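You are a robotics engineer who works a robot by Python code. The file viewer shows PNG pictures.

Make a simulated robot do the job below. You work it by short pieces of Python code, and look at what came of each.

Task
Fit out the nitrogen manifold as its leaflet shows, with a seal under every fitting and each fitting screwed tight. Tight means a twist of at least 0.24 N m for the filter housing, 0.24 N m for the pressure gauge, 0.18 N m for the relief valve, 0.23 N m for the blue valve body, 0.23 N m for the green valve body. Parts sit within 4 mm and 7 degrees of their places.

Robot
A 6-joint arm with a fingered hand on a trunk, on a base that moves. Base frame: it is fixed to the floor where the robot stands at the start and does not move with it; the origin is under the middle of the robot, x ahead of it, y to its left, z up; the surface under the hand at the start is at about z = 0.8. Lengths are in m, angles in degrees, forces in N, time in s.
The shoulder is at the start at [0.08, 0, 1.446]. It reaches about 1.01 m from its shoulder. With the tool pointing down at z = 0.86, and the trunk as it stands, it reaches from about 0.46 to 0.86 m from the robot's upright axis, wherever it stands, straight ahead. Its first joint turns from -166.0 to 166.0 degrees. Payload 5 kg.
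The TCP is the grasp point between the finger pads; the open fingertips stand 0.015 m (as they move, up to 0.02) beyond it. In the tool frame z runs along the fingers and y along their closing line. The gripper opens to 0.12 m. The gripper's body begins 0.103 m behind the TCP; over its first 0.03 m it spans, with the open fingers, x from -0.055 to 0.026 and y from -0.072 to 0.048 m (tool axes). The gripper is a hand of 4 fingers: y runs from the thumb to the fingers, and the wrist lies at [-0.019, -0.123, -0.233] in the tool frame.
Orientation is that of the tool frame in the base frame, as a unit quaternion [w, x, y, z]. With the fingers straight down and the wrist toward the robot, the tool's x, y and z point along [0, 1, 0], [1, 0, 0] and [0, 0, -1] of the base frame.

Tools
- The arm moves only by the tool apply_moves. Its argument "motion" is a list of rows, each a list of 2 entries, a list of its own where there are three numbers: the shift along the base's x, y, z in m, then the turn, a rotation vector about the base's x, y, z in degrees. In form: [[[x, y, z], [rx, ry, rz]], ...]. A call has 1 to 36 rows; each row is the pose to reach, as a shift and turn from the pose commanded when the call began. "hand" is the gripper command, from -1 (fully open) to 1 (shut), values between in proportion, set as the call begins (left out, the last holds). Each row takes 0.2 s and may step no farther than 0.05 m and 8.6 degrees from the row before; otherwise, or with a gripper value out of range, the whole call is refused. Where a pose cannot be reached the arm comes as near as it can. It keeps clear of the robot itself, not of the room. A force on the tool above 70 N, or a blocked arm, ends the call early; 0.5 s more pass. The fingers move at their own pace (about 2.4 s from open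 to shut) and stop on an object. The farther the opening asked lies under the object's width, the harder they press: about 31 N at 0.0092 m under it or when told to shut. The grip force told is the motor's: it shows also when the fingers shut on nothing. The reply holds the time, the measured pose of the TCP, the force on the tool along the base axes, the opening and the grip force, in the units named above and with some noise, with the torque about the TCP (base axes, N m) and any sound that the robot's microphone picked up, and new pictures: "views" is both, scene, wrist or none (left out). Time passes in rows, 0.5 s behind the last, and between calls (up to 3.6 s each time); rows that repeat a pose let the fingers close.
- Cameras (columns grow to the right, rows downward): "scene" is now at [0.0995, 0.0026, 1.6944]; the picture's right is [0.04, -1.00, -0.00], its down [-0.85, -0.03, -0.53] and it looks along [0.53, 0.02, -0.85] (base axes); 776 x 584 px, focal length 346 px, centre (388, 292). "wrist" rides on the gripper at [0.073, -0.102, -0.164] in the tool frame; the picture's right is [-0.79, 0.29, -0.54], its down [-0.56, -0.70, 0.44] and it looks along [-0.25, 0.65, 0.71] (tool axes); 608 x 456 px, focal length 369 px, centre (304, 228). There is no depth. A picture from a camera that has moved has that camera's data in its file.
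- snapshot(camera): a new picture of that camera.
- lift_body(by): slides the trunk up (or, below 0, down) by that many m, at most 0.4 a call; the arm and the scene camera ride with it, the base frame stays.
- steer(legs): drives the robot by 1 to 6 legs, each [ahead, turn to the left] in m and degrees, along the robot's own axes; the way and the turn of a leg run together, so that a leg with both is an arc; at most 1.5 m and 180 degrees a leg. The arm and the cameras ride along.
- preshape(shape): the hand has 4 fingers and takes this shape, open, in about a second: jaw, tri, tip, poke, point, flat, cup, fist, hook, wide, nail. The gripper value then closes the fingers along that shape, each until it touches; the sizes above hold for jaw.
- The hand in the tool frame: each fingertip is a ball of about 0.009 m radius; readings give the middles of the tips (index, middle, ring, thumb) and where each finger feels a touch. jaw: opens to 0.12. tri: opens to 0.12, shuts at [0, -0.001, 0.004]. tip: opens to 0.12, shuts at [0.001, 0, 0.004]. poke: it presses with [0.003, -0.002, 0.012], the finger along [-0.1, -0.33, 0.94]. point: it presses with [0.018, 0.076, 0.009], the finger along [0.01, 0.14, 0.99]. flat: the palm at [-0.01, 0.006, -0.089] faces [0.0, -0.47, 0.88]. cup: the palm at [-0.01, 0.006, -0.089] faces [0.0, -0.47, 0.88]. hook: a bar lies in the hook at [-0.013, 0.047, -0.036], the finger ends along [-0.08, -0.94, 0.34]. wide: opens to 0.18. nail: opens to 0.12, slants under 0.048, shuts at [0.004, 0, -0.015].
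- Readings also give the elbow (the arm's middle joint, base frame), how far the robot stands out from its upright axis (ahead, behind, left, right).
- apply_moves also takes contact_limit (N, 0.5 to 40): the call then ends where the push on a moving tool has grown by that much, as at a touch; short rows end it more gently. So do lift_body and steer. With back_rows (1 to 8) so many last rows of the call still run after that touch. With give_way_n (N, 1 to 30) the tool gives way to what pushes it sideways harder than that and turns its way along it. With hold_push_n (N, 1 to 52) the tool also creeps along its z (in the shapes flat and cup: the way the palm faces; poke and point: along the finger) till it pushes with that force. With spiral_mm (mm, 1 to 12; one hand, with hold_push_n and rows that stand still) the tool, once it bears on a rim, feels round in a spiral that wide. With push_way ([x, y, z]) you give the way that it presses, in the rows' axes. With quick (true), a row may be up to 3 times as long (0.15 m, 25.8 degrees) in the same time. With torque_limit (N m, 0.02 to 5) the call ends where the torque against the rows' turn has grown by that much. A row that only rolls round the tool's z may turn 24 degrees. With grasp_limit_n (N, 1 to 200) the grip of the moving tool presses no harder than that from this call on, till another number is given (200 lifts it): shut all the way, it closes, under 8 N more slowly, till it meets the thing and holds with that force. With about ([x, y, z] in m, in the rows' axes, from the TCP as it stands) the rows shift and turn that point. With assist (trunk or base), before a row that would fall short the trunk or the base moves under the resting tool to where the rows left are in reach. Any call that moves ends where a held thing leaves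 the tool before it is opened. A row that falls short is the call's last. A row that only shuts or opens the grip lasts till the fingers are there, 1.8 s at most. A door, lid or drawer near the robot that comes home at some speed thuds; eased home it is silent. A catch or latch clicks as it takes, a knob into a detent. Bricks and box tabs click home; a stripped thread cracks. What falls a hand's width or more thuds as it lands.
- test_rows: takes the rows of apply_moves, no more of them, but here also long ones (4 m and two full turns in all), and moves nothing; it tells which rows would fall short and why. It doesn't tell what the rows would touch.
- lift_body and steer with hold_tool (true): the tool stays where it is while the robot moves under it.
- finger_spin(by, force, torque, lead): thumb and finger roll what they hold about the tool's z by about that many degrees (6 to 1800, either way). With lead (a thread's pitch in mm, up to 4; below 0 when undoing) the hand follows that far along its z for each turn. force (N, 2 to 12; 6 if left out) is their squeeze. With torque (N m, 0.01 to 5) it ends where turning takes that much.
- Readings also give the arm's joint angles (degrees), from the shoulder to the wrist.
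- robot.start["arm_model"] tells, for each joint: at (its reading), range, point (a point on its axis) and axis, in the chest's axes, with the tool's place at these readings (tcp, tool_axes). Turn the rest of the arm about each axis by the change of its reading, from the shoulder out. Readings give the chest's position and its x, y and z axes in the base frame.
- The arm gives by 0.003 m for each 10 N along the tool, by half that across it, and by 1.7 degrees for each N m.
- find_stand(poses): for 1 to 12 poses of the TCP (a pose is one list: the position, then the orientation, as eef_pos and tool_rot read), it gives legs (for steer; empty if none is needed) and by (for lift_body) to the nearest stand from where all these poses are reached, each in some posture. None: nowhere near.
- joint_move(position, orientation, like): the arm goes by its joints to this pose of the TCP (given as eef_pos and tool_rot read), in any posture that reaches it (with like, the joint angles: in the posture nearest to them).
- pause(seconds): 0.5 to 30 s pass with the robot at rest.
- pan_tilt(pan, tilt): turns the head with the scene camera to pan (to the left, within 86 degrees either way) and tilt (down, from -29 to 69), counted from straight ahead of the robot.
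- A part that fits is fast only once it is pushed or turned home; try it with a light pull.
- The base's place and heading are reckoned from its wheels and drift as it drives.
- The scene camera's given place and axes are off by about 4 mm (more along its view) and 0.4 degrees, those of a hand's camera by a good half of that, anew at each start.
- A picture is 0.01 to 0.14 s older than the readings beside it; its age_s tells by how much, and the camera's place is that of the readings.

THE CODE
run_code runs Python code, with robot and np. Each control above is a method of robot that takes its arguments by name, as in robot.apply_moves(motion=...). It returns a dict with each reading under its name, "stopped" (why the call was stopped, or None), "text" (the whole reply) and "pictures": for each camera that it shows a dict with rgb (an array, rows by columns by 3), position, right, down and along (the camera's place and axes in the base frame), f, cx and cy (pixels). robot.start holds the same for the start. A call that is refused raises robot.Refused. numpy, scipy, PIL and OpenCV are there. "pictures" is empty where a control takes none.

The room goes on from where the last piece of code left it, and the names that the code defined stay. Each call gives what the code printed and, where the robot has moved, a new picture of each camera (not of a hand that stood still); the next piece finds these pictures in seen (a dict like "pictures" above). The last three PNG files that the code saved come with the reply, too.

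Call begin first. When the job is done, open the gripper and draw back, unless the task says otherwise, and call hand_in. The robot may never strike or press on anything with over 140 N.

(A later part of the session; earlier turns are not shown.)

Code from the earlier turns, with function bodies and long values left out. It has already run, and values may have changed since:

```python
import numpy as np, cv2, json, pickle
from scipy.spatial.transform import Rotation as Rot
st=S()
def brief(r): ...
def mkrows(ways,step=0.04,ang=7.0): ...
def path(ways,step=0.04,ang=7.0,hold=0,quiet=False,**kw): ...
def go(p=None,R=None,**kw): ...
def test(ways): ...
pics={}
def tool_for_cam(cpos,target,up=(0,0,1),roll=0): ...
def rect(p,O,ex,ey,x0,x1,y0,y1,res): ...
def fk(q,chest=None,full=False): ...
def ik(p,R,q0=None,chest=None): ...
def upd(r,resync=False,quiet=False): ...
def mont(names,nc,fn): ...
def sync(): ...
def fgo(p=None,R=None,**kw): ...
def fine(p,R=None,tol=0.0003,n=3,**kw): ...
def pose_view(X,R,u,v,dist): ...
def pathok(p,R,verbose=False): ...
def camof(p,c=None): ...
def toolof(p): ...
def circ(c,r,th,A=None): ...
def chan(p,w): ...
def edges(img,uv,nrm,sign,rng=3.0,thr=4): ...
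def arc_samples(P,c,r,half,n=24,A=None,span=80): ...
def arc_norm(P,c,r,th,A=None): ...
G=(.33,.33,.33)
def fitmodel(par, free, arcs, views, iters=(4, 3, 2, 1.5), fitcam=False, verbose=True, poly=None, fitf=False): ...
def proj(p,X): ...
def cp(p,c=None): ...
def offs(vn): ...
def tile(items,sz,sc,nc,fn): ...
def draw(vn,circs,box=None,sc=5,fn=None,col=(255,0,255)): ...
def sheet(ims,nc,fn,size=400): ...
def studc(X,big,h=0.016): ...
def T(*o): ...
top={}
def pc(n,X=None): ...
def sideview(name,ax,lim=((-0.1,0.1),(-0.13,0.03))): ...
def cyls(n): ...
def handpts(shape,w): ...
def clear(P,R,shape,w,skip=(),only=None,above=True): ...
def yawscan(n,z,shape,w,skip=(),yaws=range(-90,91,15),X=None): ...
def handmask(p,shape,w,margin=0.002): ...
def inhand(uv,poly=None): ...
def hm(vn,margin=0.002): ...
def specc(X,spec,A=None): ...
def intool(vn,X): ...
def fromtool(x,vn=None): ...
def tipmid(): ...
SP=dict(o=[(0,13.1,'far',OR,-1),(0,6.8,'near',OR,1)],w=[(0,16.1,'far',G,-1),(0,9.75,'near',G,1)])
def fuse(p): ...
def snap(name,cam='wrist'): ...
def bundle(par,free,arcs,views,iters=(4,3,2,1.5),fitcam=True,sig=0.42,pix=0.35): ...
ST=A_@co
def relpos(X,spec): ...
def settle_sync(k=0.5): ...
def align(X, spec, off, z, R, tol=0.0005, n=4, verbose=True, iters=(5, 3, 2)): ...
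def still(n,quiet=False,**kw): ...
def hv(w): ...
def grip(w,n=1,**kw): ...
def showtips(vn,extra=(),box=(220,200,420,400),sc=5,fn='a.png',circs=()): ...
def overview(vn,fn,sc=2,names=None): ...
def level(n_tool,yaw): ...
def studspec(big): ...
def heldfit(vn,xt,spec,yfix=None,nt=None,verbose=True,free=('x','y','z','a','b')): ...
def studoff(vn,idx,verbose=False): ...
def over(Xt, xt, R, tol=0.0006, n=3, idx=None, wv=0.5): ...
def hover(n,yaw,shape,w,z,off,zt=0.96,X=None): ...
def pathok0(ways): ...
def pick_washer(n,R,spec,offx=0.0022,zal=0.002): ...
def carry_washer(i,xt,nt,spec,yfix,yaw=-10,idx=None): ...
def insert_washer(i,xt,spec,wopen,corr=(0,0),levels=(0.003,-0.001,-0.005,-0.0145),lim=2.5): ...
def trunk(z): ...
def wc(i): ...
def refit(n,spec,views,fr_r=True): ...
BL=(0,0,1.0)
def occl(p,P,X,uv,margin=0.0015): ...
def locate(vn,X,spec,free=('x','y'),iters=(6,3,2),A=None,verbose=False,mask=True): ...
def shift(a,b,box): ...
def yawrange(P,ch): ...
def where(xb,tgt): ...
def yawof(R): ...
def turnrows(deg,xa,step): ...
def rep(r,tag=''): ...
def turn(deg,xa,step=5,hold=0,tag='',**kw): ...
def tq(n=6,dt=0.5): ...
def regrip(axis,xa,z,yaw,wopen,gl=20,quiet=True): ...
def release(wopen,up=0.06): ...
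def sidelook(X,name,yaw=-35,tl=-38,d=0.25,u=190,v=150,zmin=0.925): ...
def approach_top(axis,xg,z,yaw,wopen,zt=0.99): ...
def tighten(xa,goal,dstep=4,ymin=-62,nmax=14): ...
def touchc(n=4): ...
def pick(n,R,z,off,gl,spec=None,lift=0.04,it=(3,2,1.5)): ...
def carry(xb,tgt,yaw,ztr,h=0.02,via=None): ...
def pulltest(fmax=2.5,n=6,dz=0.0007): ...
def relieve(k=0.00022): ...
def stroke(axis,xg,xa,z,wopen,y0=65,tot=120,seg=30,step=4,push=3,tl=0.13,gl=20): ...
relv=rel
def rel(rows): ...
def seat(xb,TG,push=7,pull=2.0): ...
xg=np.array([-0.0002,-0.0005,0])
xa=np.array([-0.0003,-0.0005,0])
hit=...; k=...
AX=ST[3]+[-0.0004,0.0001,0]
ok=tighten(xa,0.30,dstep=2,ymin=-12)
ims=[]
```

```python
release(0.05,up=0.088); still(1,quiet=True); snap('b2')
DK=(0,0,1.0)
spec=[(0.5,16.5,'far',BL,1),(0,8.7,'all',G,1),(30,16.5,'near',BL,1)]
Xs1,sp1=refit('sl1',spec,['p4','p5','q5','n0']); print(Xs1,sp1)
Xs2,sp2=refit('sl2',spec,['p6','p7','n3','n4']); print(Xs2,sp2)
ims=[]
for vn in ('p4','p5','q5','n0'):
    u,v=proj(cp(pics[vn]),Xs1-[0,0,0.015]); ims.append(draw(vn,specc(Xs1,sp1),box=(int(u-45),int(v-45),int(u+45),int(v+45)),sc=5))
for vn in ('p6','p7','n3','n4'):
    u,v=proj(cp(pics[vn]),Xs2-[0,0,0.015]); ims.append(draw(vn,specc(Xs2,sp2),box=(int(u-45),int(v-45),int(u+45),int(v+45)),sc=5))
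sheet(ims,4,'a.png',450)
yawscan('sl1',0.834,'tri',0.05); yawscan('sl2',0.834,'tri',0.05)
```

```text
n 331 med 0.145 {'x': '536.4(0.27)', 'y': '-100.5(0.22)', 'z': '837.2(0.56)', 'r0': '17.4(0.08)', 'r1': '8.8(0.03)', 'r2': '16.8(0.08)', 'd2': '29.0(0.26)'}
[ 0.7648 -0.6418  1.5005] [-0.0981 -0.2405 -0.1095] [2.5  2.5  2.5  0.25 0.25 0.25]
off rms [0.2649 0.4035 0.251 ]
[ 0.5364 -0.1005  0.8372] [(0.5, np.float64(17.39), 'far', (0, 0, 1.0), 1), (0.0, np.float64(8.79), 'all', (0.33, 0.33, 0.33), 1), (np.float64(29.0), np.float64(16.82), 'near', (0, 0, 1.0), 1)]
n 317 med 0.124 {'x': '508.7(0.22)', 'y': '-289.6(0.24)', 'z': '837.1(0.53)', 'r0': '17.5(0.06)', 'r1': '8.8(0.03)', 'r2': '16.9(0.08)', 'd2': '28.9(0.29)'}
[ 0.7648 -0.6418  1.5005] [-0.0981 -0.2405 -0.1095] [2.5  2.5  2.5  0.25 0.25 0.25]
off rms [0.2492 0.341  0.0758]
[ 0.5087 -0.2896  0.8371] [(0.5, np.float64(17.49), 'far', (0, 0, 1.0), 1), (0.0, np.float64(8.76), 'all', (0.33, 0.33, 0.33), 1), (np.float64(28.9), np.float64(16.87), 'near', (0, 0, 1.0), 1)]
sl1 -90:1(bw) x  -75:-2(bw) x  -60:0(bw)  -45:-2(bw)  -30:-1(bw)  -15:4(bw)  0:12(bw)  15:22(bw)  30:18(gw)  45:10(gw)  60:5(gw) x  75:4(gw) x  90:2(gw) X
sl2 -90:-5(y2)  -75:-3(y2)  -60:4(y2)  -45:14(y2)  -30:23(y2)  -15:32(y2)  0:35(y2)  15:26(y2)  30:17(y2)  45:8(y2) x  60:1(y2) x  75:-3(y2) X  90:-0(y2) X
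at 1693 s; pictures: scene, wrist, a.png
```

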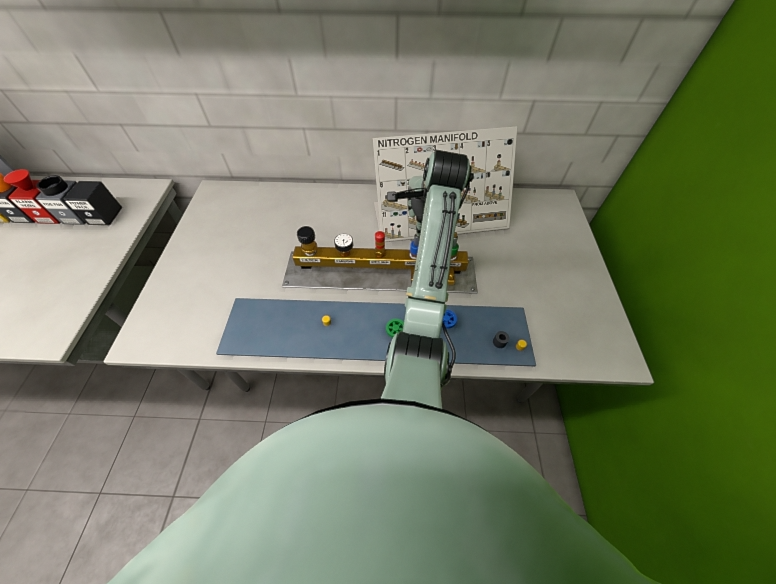

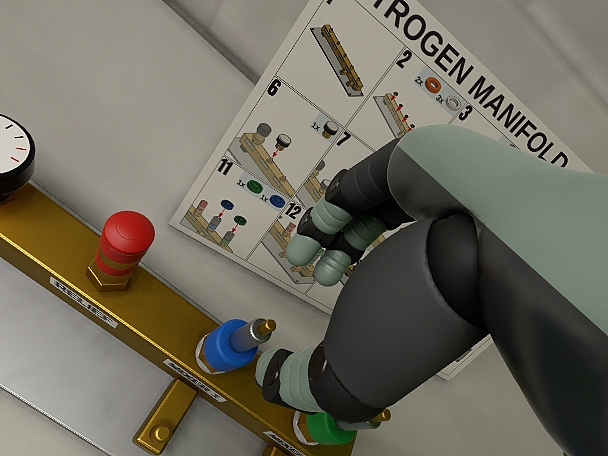

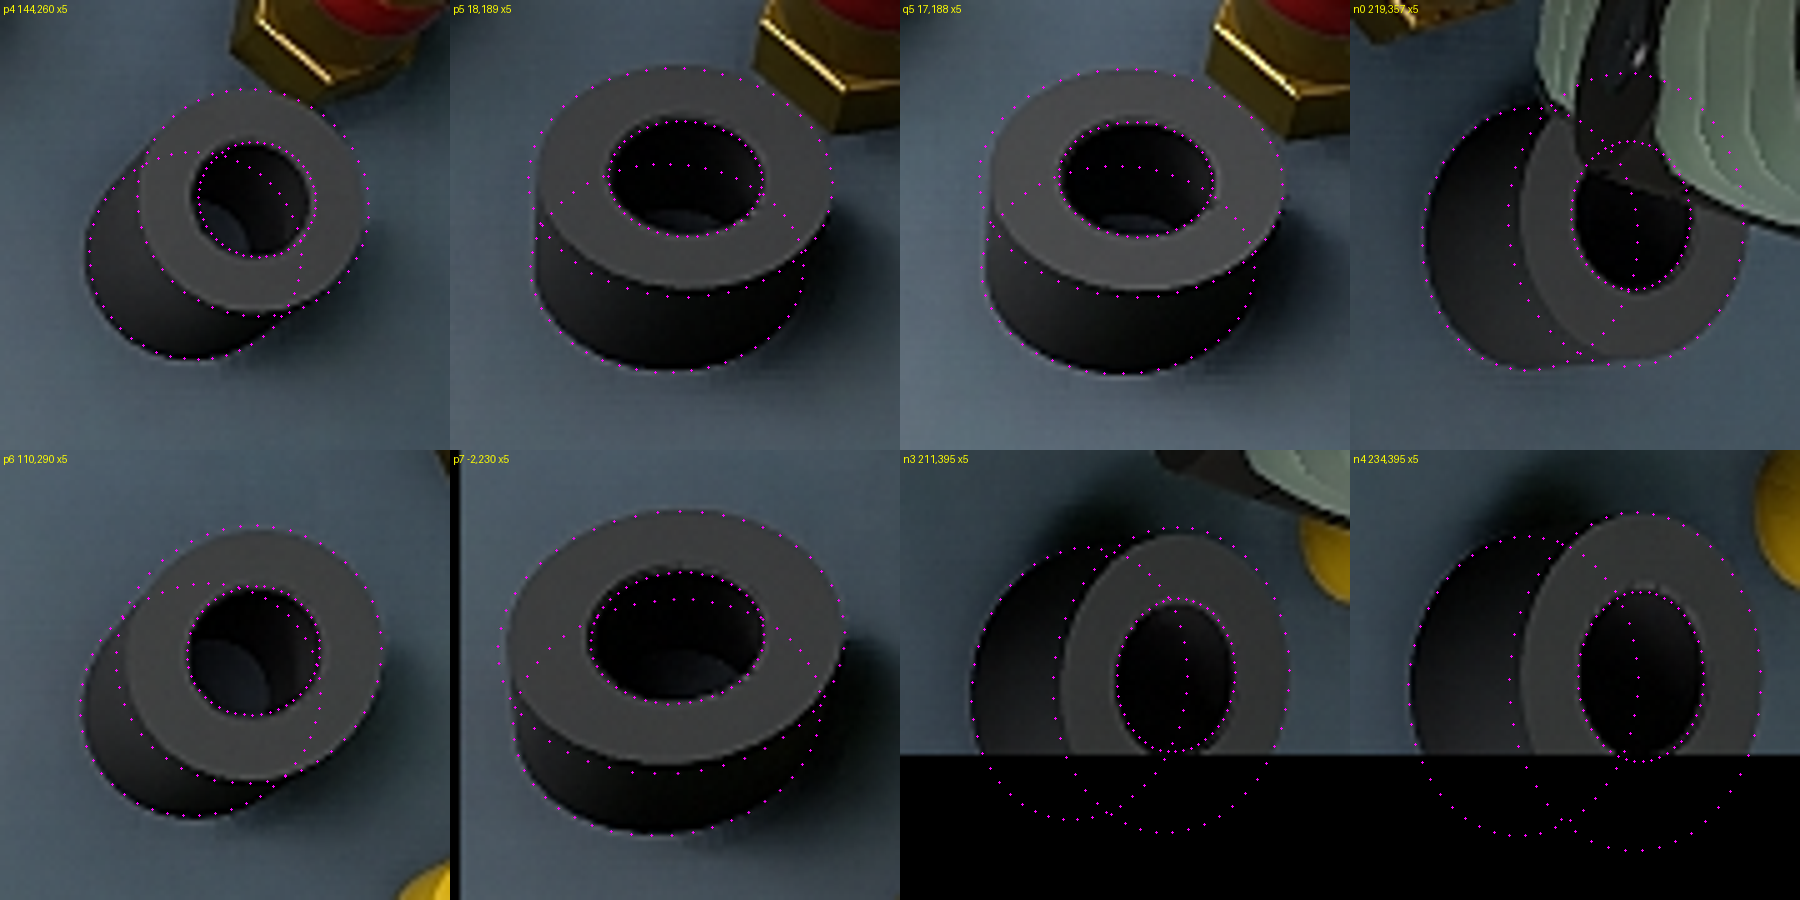

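```python
Xb,_=refit('blue',[(1.2,3.9,'far',BL,1)]+SP['blue'],['b0','b2','n5','n6']); print(Xb,_)
top['sl1']=np.array([Xs1[0],Xs1[1],0.8373]); top['sl2']=np.array([Xs2[0],Xs2[1],0.8373])
SP['sl1']=SP['sl2']=[(0,8.8,'all',G,1),(29.2,16.85,'near',BL,1)]
trunk(1.43)
R=hover('sl1',18,'tri',0.05,0.87,[0,-0.0005,0],zt=0.99)
pics['n8']=pics['t']
x1=pick('sl1',R,0.8325,np.array([-0.0002,-0.0004,0]),10,lift=0.04); print(x1, st.p)
```

```text
n 271 med 0.113 {'x': '757.9(0.26)', 'y': '-83.6(0.23)', 'z': '955.3(0.36)', 'r0': '3.5(0.09)', 'r1': '16.2(0.10)', 'r2': '16.3(0.07)', 'd1': '50.3(0.23)', 'd2': '73.2(0.24)'}
[ 0.7648 -0.6418  1.5005] [-0.0981 -0.2405 -0.1095] [2.5  2.5  2.5  0.25 0.25 0.25]
off rms [0.2465 0.4037 0.2916]
[ 0.7579 -0.0836  0.9553] [(1.2, np.float64(3.54), 'far', (0, 0, 1.0), 1), (np.float64(50.3), np.float64(16.19), 'far', (0.7, 0, -0.7), 1), (np.float64(73.2), np.float64(16.27), 'near', (0.7, 0, -0.7), 1)]
t=1699.1 p [ 0.5368 -0.1015  0.872 ] dR [-0.2  0.  18. ] F [-0.6, -0.4, 1.0] T [0.0, -0.03, -0.03] open 0.0515 ff 0.1 stop: None
   | mean force: [-0.29, 0.04, -0.55]
   | joints allow a turn about the tool's z of: [120.0, -70.0]
  align 0 seen-model [-0.5 -0.5  0. ] err [-0.2  0.8 -1.7] [ 0.25 -0.08  0.08]
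  align 1 seen-model [-0.  -0.4  0. ] err [ 0.   0.6 -0.5] [0.25 0.02 0.09]
  align 0 seen-model [-0.8  0.3  0. ] err [ 0.6  0.2 -1.6] [ 0.29 -0.02 -0.01]
  align 1 seen-model [-0.4 -0.7  0. ] err [ 0.5 -0.9 -0.7] [ 0.25 -0.01  0.09]
  align 2 seen-model [ 0.5 -0.4  0. ] err [-0.1  0.6 -1. ] [ 0.23  0.02 -0.03]
grip t1706.1 p [ 536.8 -101.3  833.4] yaw 18.0 tilt [ 0.  -0.2] F [0.08, -0.15, 0.06] T [-0.02, 0.0, -0.01] op 0.0246 ff 10.2
lift t1707.6 p [ 537.8 -101.   874.4] yaw 18.0 tilt [ 0.  -0.2] F [0.11, 0.05, 0.35] T [0.01, -0.02, 0.02] op 0.0246 ff 10.2
g0 top in tool [ 0.4 -0.3 -3.8]
g top in tool [ 1.2  0.6 -3.8]
t top in tool [ 1.2  0.6 -3.8]
touch centre [2.6 0.4] r 16.3 z [3.7 5.3 3.1] F [0.26, 0.29, -0.35]
[ 0.0012  0.0006 -0.0038] [ 0.5376 -0.1002  0.8727]
at 1710 s; pictures: scene, wrist, a.png, b.png
```

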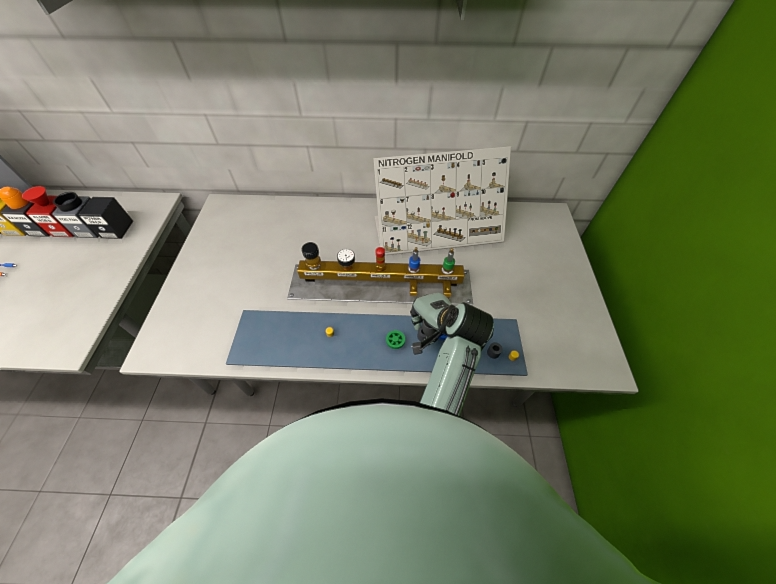

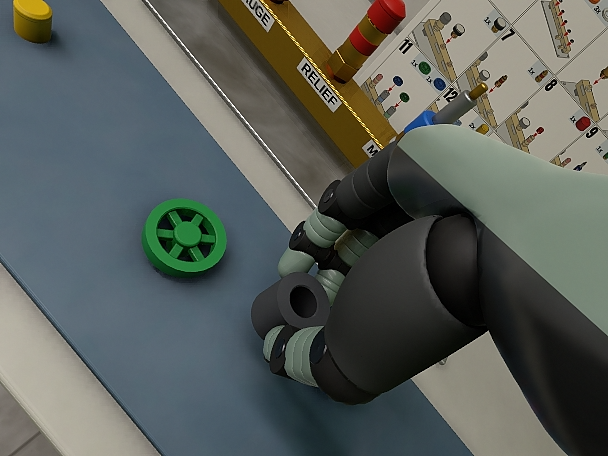

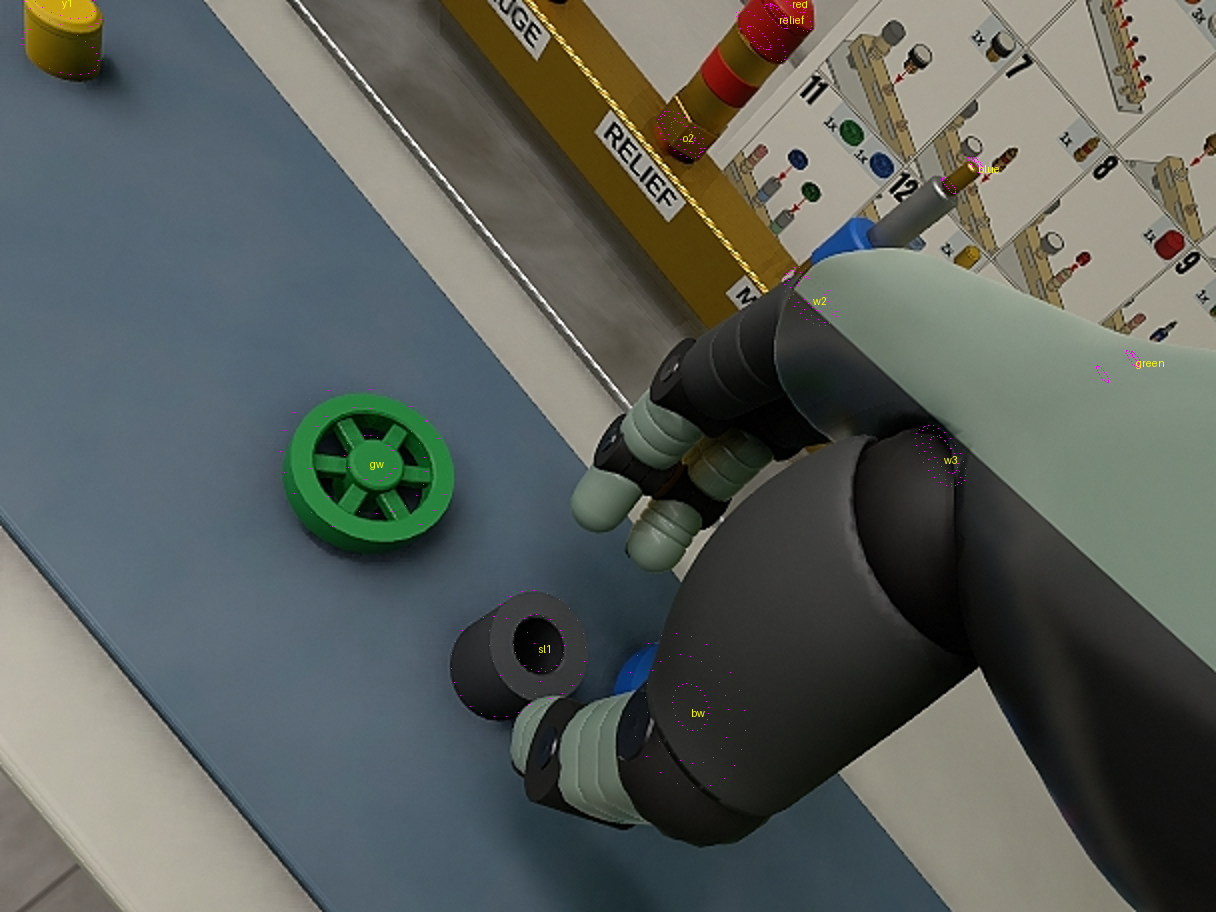

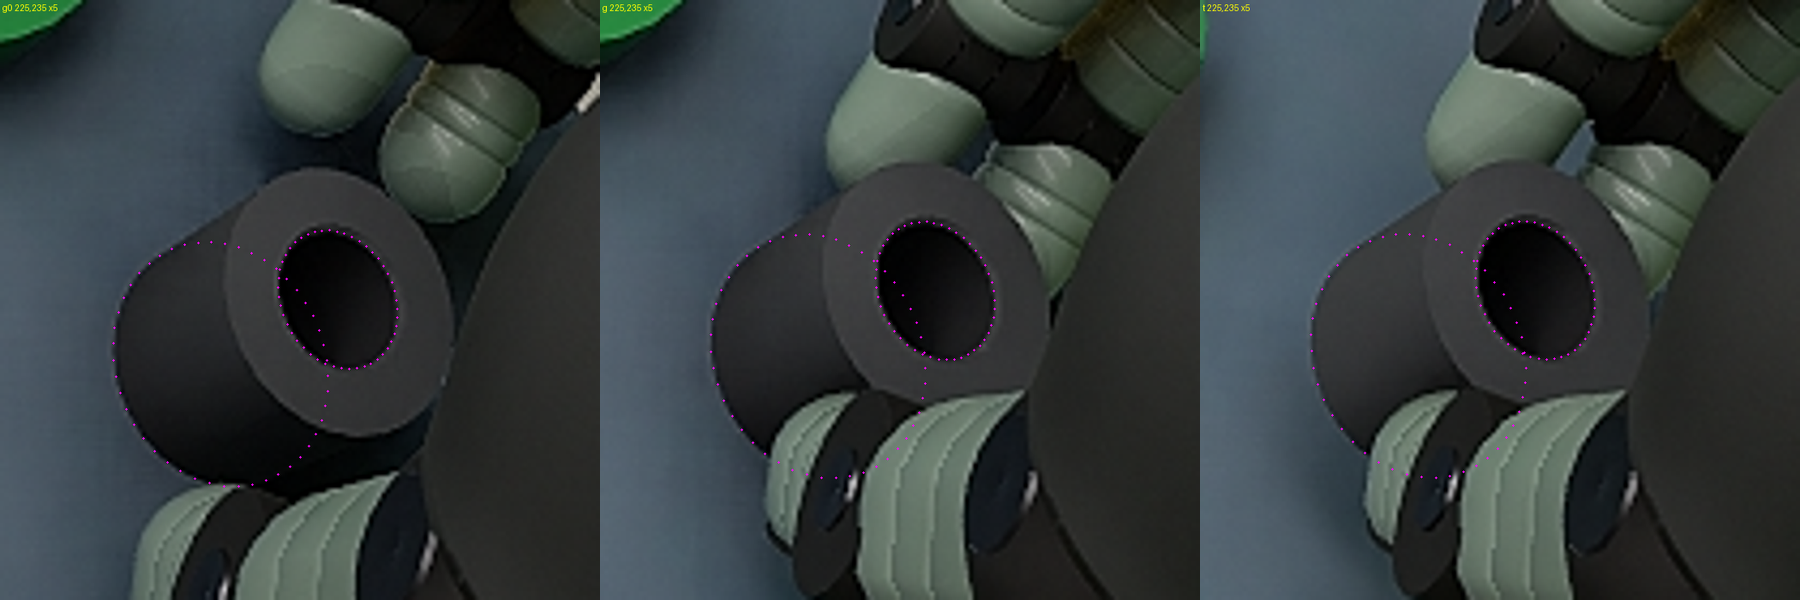

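```python
pics['n9']=pics['t']
xtop=x1.copy(); xb=np.array([0.0013,0.0006,0.0259])
top['blue']=np.array([0.7577,-0.0835,0.9548]); TG=top['blue'].copy()
R=carry(xb,TG,10,1.005,h=0.02)
e=over(TG+[0,0,0.012],xb,R,n=3); relv('t',TG,SP['blue'],xtop,SP['sl1'])
```

```text
over 0 vis [0. 0. 0.] err [-1.5 -0.4 -6.8] [ 0.08  0.04 -0.34]
  over 1 vis [0. 0. 0.] err [ 1.3 -0.1 -1.3] [ 0.01  0.03 -0.29]
  over 2 vis [0. 0. 0.] err [ 0.6 -0.2  0.6] [-0.    0.01 -0.33]
  over 3 vis [0. 0. 0.] err [0.2 1.  0.5] [ 0.07  0.08 -0.23]
target seen-model [0.1 0.9 0. ] held in tool [ 1.2  1.  -3.8] held-target [ 0.1 -1.9 41.2]
at 1716 s; pictures: scene, wrist, a.png
```

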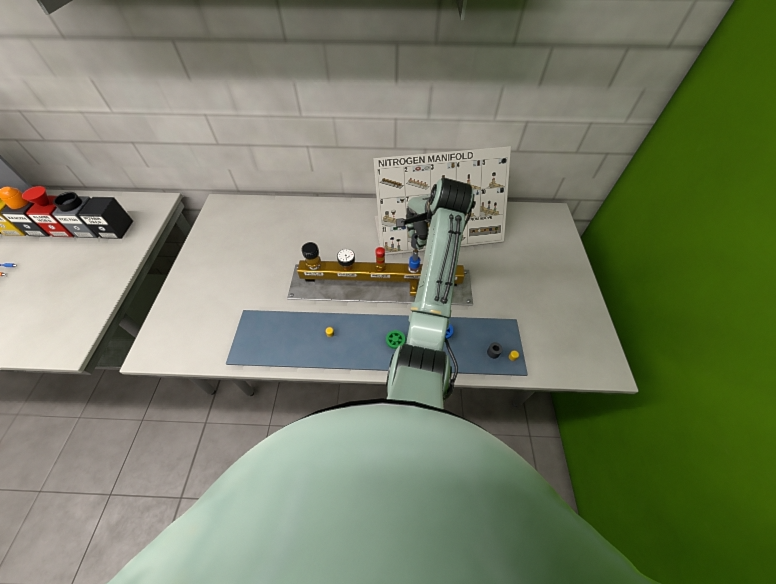

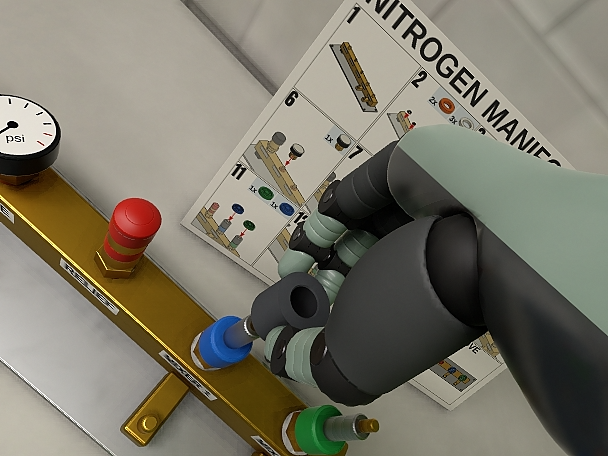

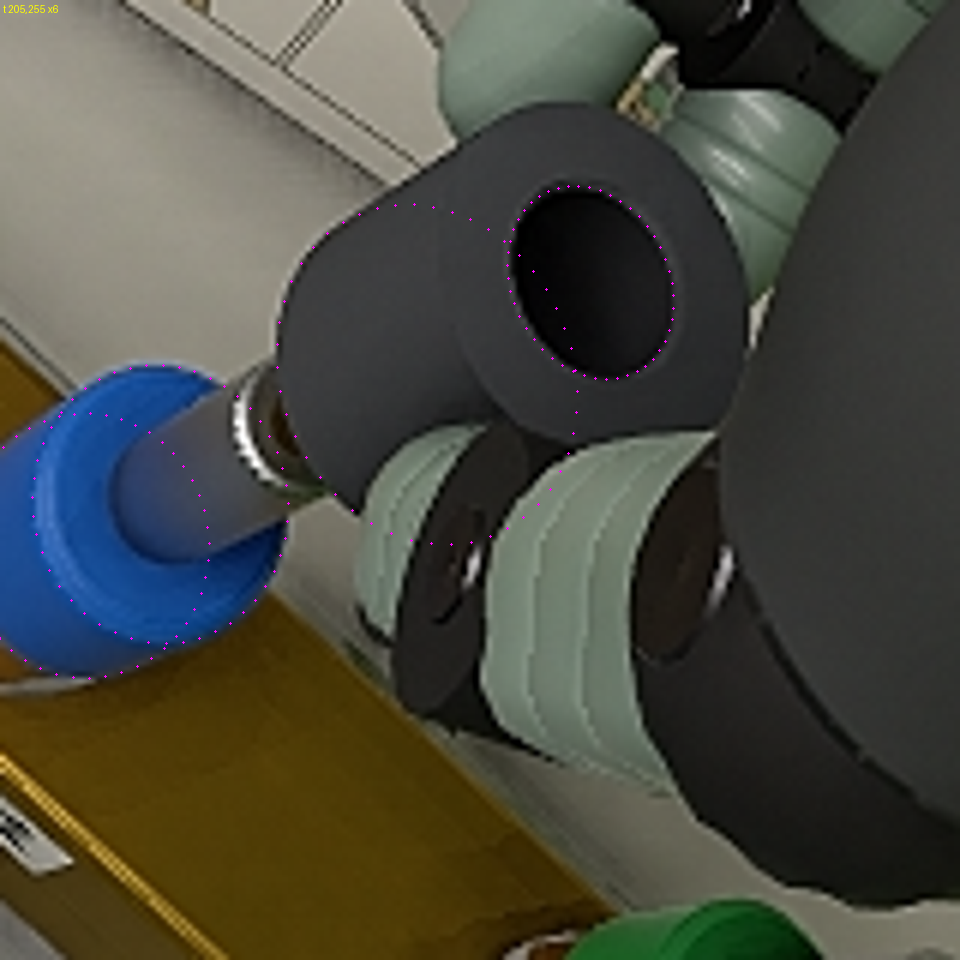

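```python
def overv(TG,dz,xb,R,specT,xtop,specH,wv=0.5,tol=0.0005,n=4):
    # centre the held part over the target, with model and picture weighted
    for i in range(n+1):
        p=snap('t'); Pt,Rt=toolof(p)
        try: o=locate('t',TG,specT,iters=(3,2,1.5))-TG
        except Exception: o=np.zeros(3)
        if np.linalg.norm(o)>0.003: o=np.zeros(3)
        e=TG+o*wv+[0,0,dz]-(Pt+Rt@xb); er=Rot.from_matrix(R@Rt.T).as_rotvec(degrees=True)
        print('  overv',i,'vis',(o*1000).round(1),'err',(e*1000).round(1),er.round(2))
        if (np.linalg.norm(e[:2])<tol and abs(e[2])<0.0015) or i==n: return e
        g=1.0 if np.linalg.norm(e[:2])>0.002 else 0.7
        r=go(st.p+e*[g,g,0.7 if abs(e[2])<0.002 else 1],hold=2,quiet=True)
        if r['stopped']: return None
r=go(st.p+[0,0.001,-0.018],step=0.003,hold=2,contact_limit=3,quiet=True); assert not r['stopped']
e=overv(TG,-0.006,xb,R,SP['blue'],xtop,SP['sl1'],tol=0.0007)
r=go(st.p+[0,0,-0.020],step=0.0015,contact_limit=3,hold=1,quiet=True); rep(r,'down'); e=where(xb,TG)
if not r['stopped']:
    r=go(st.p+[0,0,-0.028],step=0.0015,contact_limit=3,hold=1,quiet=True); rep(r,'down'); e=where(xb,TG)
relv('t',TG,SP['blue'][1:],xtop,SP['sl1'])
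```

```text
overv 0 vis [0.1 0.8 0. ] err [-0.4  0.4  0.7] [ 0.08  0.08 -0.31]
down t1720.8 p [757.8 -84.9 955.2] yaw 10.4 tilt [0.2 0. ] F [0.4, 1.3, 0.6] T [0.01, 0.0, 0.02] op 0.0248 ff 10.5
bottom-stud top mm [  0.6  -0.8 -24.9] yaw 10.4
t=1725.3 p [ 0.757  -0.086   0.9323] dR [ 0.  -0.2 10.4] F [-0.3, 0.8, 0.9] T [0.03, 0.03, -0.02] open 0.0261 ff 9.5 stop: stopped in row 20: the force on the tool changed by as much as was asked; the commanded pose now lies on the row's line, as far along as the tool got
   | touch: [[0.0097, 0.0135, 0.0037], [-0.0085, 0.0128, 0.007], -, [0.0023, -0.0167, 0.0031]]
   | joints allow a turn about the tool's z of: [120.0, -60.0]
   | stopped in row 20: the force on the tool changed by as much as was asked; the commanded pose now lies on the row's line, as far along as the tool got
down t1725.3 p [757.  -86.  932.3] yaw 10.4 tilt [0.2 0. ] F [-0.3, 0.8, 0.9] T [0.03, 0.03, -0.02] op 0.0261 ff 9.5 stopped in row 20: the force on the tool changed by as much as was asked; the commanded pose now lies on the row's line, as far along as the tool got
bottom-stud top mm [ -0.1  -1.1 -48. ] yaw 10.4
target seen-model [ 0.2 -0.4  0. ] held in tool [ 1.3  0.6 -3.8] held-target [ -0.3  -0.8 -18.3]
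at 1725 s; pictures: scene, wrist, a.png
```

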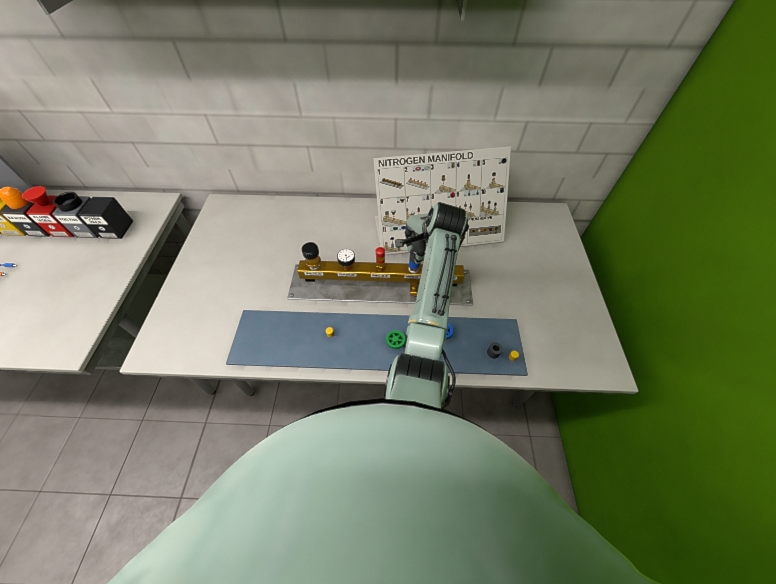

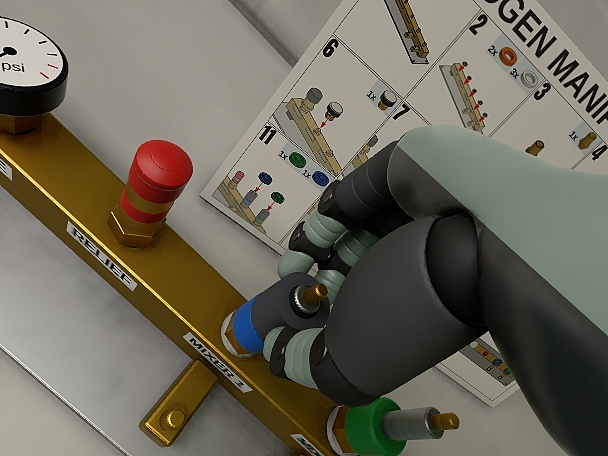

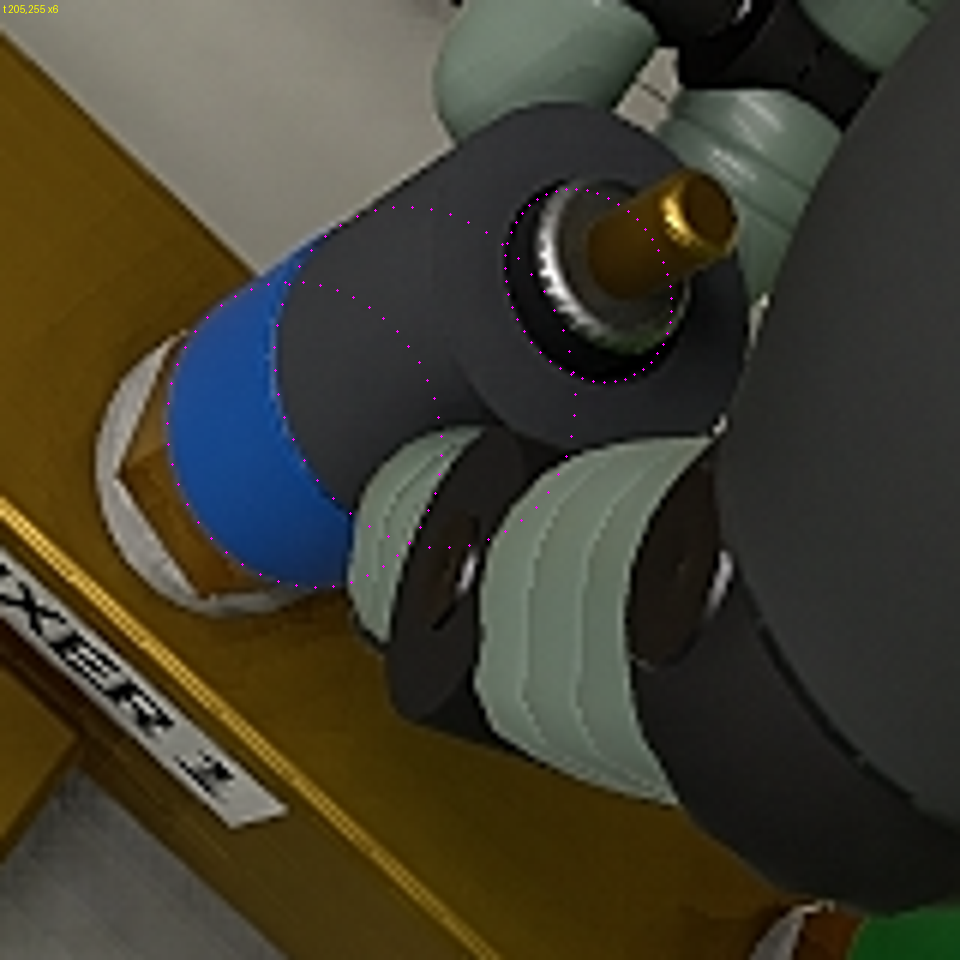

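```python
pics['n10']=pics['t']
r=still(8,quiet=True,hold_push_n=5); rep(r,'push'); where(xb,TG)
release(0.052,up=0.06); still(1,quiet=True); snap('b3')
top['sl1']=np.array([TG[0],TG[1],0.9362])
im0=draw('b3',specc(top['sl1'],SP['sl1']),box=(170,280,310,420),sc=5); im0.save('c.png')
Xg,_=refit('green',[(1.2,3.9,'far',BL,1)]+SP['green'],['b1','k0','n10']); print(Xg,_)
R=hover('sl2',0,'tri',0.05,0.87,[0,-0.0005,0],zt=0.995)
pics['n11']=pics['t']
x1=pick('sl2',R,0.8325,np.array([0.0002,0.0,0]),10,lift=0.04); print(x1, st.p)
```

```text
push t1727.0 p [757.3 -86.  932. ] yaw 10.3 tilt [ 0.2 -0.1] F [-0.47, 0.28, 4.33] T [-0.01, -0.01, -0.01] op 0.0253 ff 9.4
bottom-stud top mm [  0.1  -1.1 -49.1] yaw 10.3
n 102 med 0.071 {'x': '753.4(0.35)', 'y': '-182.3(0.57)', 'z': '955.3(0.71)', 'r0': '3.9(0.14)', 'r1': '15.6(0.36)', 'r2': '16.2(0.14)', 'd1': '47.9(1.14)', 'd2': '72.4(0.51)'}
[ 0.7648 -0.6418  1.5005] [-0.0981 -0.2405 -0.1095] [2.5  2.5  2.5  0.25 0.25 0.25]
off rms [0.2688 0.5029 0.2417]
[ 0.7534 -0.1823  0.9553] [(1.2, np.float64(3.9), 'far', (0, 0, 1.0), 1), (np.float64(47.9), np.float64(15.62), 'far', (-0.5, 1.0, -0.5), -1), (np.float64(72.4), np.float64(16.15), 'near', (-0.5, 1.0, -0.5), -1)]
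t=1737.4 p [ 0.5095 -0.2892  0.8688] dR [ 0.1 -0.1  0. ] F [0.0, -0.5, -0.6] T [0.04, -0.02, 0.0] open 0.0506 ff 0.1 stop: None
   | mean force: [0.15, -0.13, -0.17]
   | joints allow a turn about the tool's z of: [130.0, -80.0]
  align 0 seen-model [-0.3 -0.4  0. ] err [-1.  -1.   1.5] [-0.02  0.05 -0.02]
  align 1 seen-model [-0.2 -0.4  0. ] err [-1.6  0.7  1.9] [-0.1   0.09  0.03]
  align 2 seen-model [ 0.3 -0.2  0. ] err [ 0.8 -0.7  1.3] [-0.1   0.08 -0.  ]
  align 0 seen-model [-0.7  0.3  0. ] err [ 2.  -0.9  1.8] [-0.08 -0.04 -0.05]
  align 1 seen-model [-0.2 -0.1  0. ] err [-0.1 -0.6  1.2] [-0.04  0.12 -0.04]
grip t1744.2 p [ 507.7 -289.1  831.1] yaw -0.0 tilt [0.1 0.1] F [-0.05, -0.09, 0.18] T [-0.02, -0.01, -0.01] op 0.0246 ff 9.4
lift t1745.8 p [ 508.6 -290.3  870.9] yaw 0.0 tilt [ 0.1 -0.1] F [0.26, -0.08, 0.31] T [0.0, 0.01, 0.02] op 0.0249 ff 10.3
g0 top in tool [-0.4 -0.1 -6. ]
g top in tool [-1.8  0.3 -6. ]
t top in tool [-1.8  0.4 -6. ]
touch centre [-3.3  1.1] r 16.0 z [4.8 3.7 3.3] F [0.36, 0.52, -0.33]
[-0.0018  0.0004 -0.006 ] [ 0.5089 -0.2906  0.8751]
at 1748 s; pictures: scene, wrist, c.png, a.png, b.png
```

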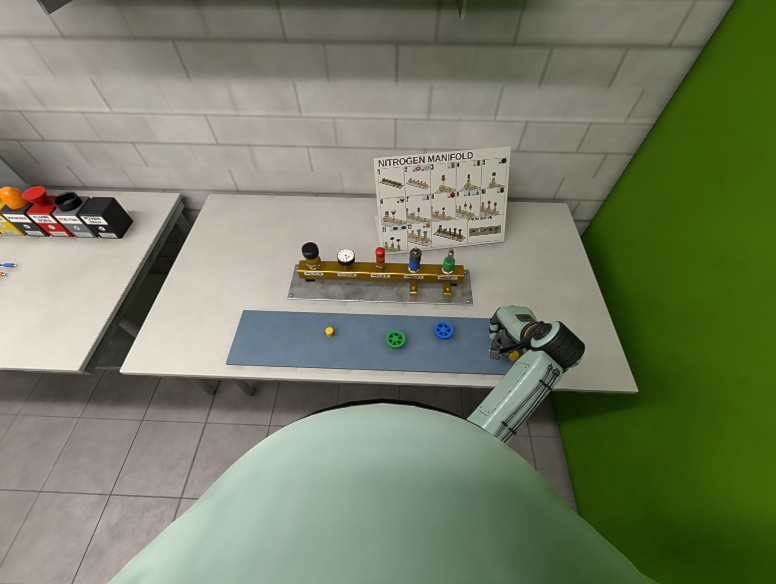

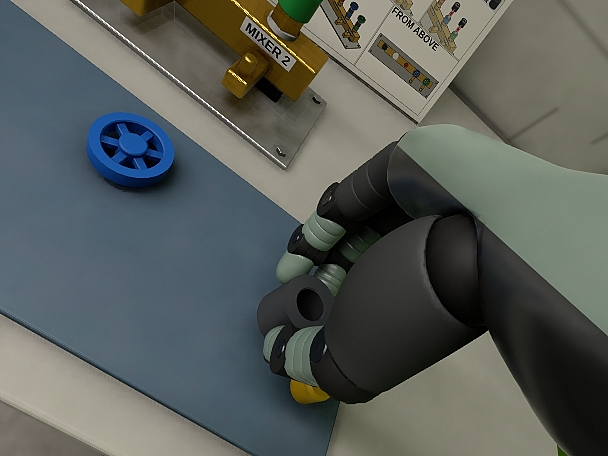

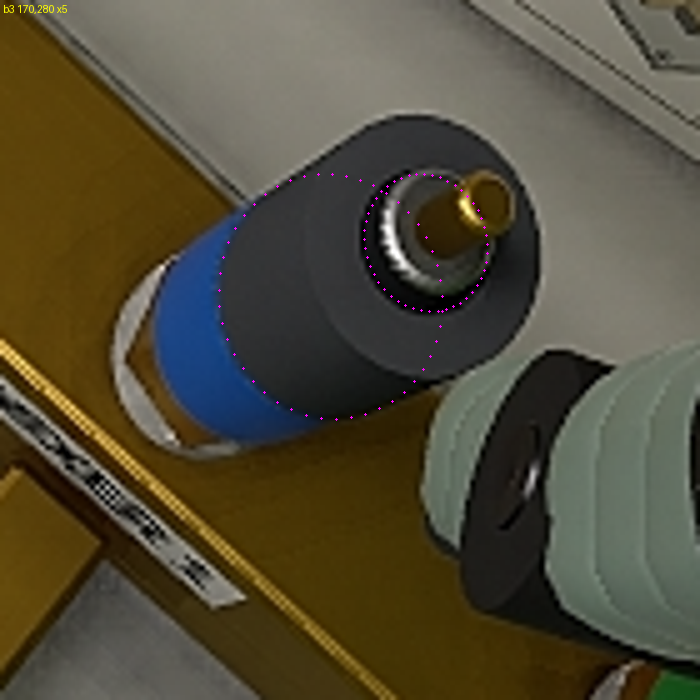

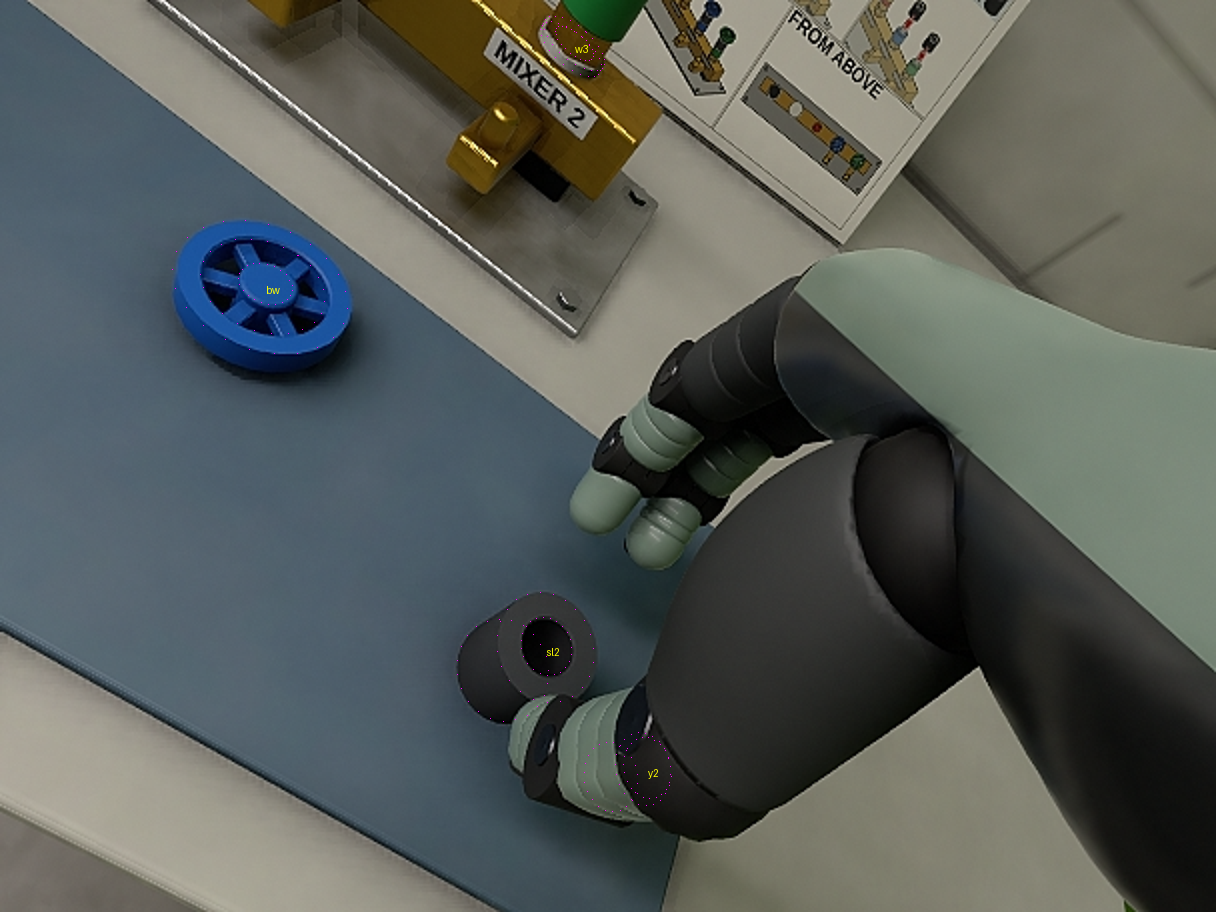

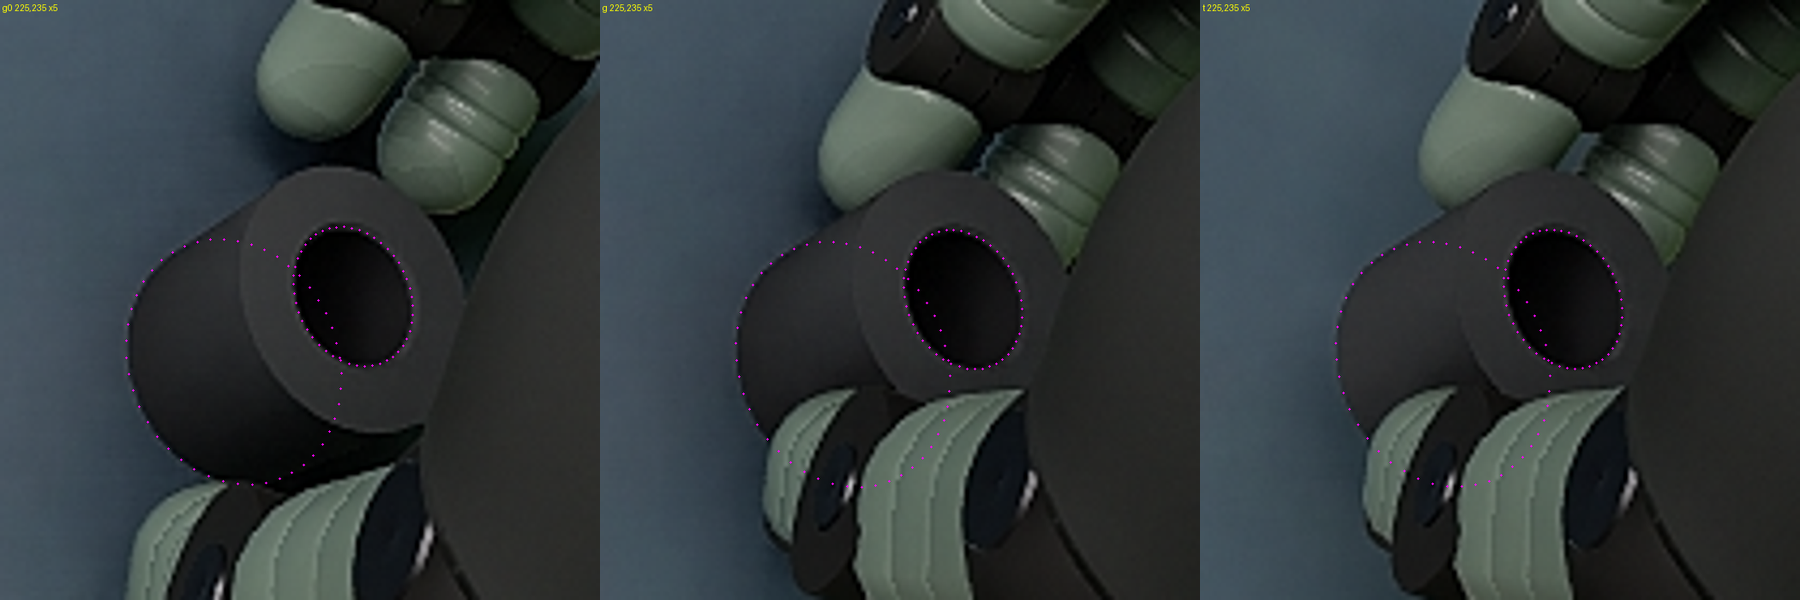

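```python
pics['n12']=pics['t']
xtop=x1.copy(); xb=np.array([-0.0019,0.0005,0.0237])
top['green']=np.array([0.7534,-0.1830,0.9548]); TG=top['green'].copy()
R=carry(xb,TG,0,1.003,h=0.02)
e=overv(TG,0.012,xb,R,SP['green'],xtop,SP['sl2'],tol=0.001,n=2); relv('t',TG,SP['green'],xtop,SP['sl2'])
r=go(st.p+[0,0,-0.018],step=0.003,hold=2,contact_limit=3,quiet=True); assert not r['stopped']
e=overv(TG,-0.006,xb,R,SP['green'],xtop,SP['sl2'],tol=0.0007)
r=go(st.p+[0,0,-0.020],step=0.0015,contact_limit=3,hold=1,quiet=True); rep(r,'down'); e=where(xb,TG)
if not r['stopped']:
    r=go(st.p+[0,0,-0.028],step=0.0015,contact_limit=3,hold=1,quiet=True); rep(r,'down'); e=where(xb,TG)
relv('t',TG,SP['green'][1:],xtop,SP['sl2'])
```

```text
overv 0 vis [ 0.4 -0.7  0. ] err [-0.3 -0.1 -5. ] [-0.01  0.13 -0.08]
  overv 1 vis [ 0.6 -0.2  0. ] err [-0.5 -1.1  0.4] [ 0.02  0.04 -0.01]
  overv 2 vis [ 0.3 -0.4  0. ] err [-0.3  0.5  0.2] [-0.03  0.11  0.05]
target seen-model [ 0.3 -0.4  0. ] held in tool [-2.3  1.3 -6. ] held-target [ 0.9 -0.7 41.5]
  overv 0 vis [-0.4  0.4  0. ] err [1.6 1.6 1.4] [-0.08  0.12  0.06]
  overv 1 vis [-0.2 -0.3  0. ] err [ 0.4 -0.2 -0.1] [-0.05 -0.03 -0.07]
t=1758.5 p [ 0.7543 -0.1804  0.964 ] dR [-0.1  0.1  0.1] F [-0.5, 0.8, -0.2] T [-0.02, -0.01, -0.01] open 0.0236 ff 8.6 stop: stopped in row 9: the force on the tool changed by as much as was asked; the commanded pose now lies on the row's line, as far along as the tool got
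   | touch: [[0.0077, 0.0136, 0.0045], [-0.009, 0.0174, 0.0046], -, [0.0004, -0.0142, 0.004]]
   | joints allow a turn about the tool's z of: [110.0, -60.0]
   | stopped in row 9: the force on the tool changed by as much as was asked; the commanded pose now lies on the row's line, as far along as the tool got
down t1758.5 p [ 754.3 -180.4  964. ] yaw 0.1 tilt [-0.1 -0.1] F [-0.5, 0.8, -0.2] T [-0.02, -0.01, -0.01] op 0.0236 ff 8.6 stopped in row 9: the force on the tool changed by as much as was asked; the commanded pose now lies on the row's line, as far along as the tool got
bottom-stud top mm [  1.3   0.8 -15. ] yaw 0.1
target seen-model [-0.3  0.5  0. ] held in tool [-1.9  1.7 -6. ] held-target [ 2.8  0.3 14.7]
at 1758 s; pictures: scene, wrist, a.png
```

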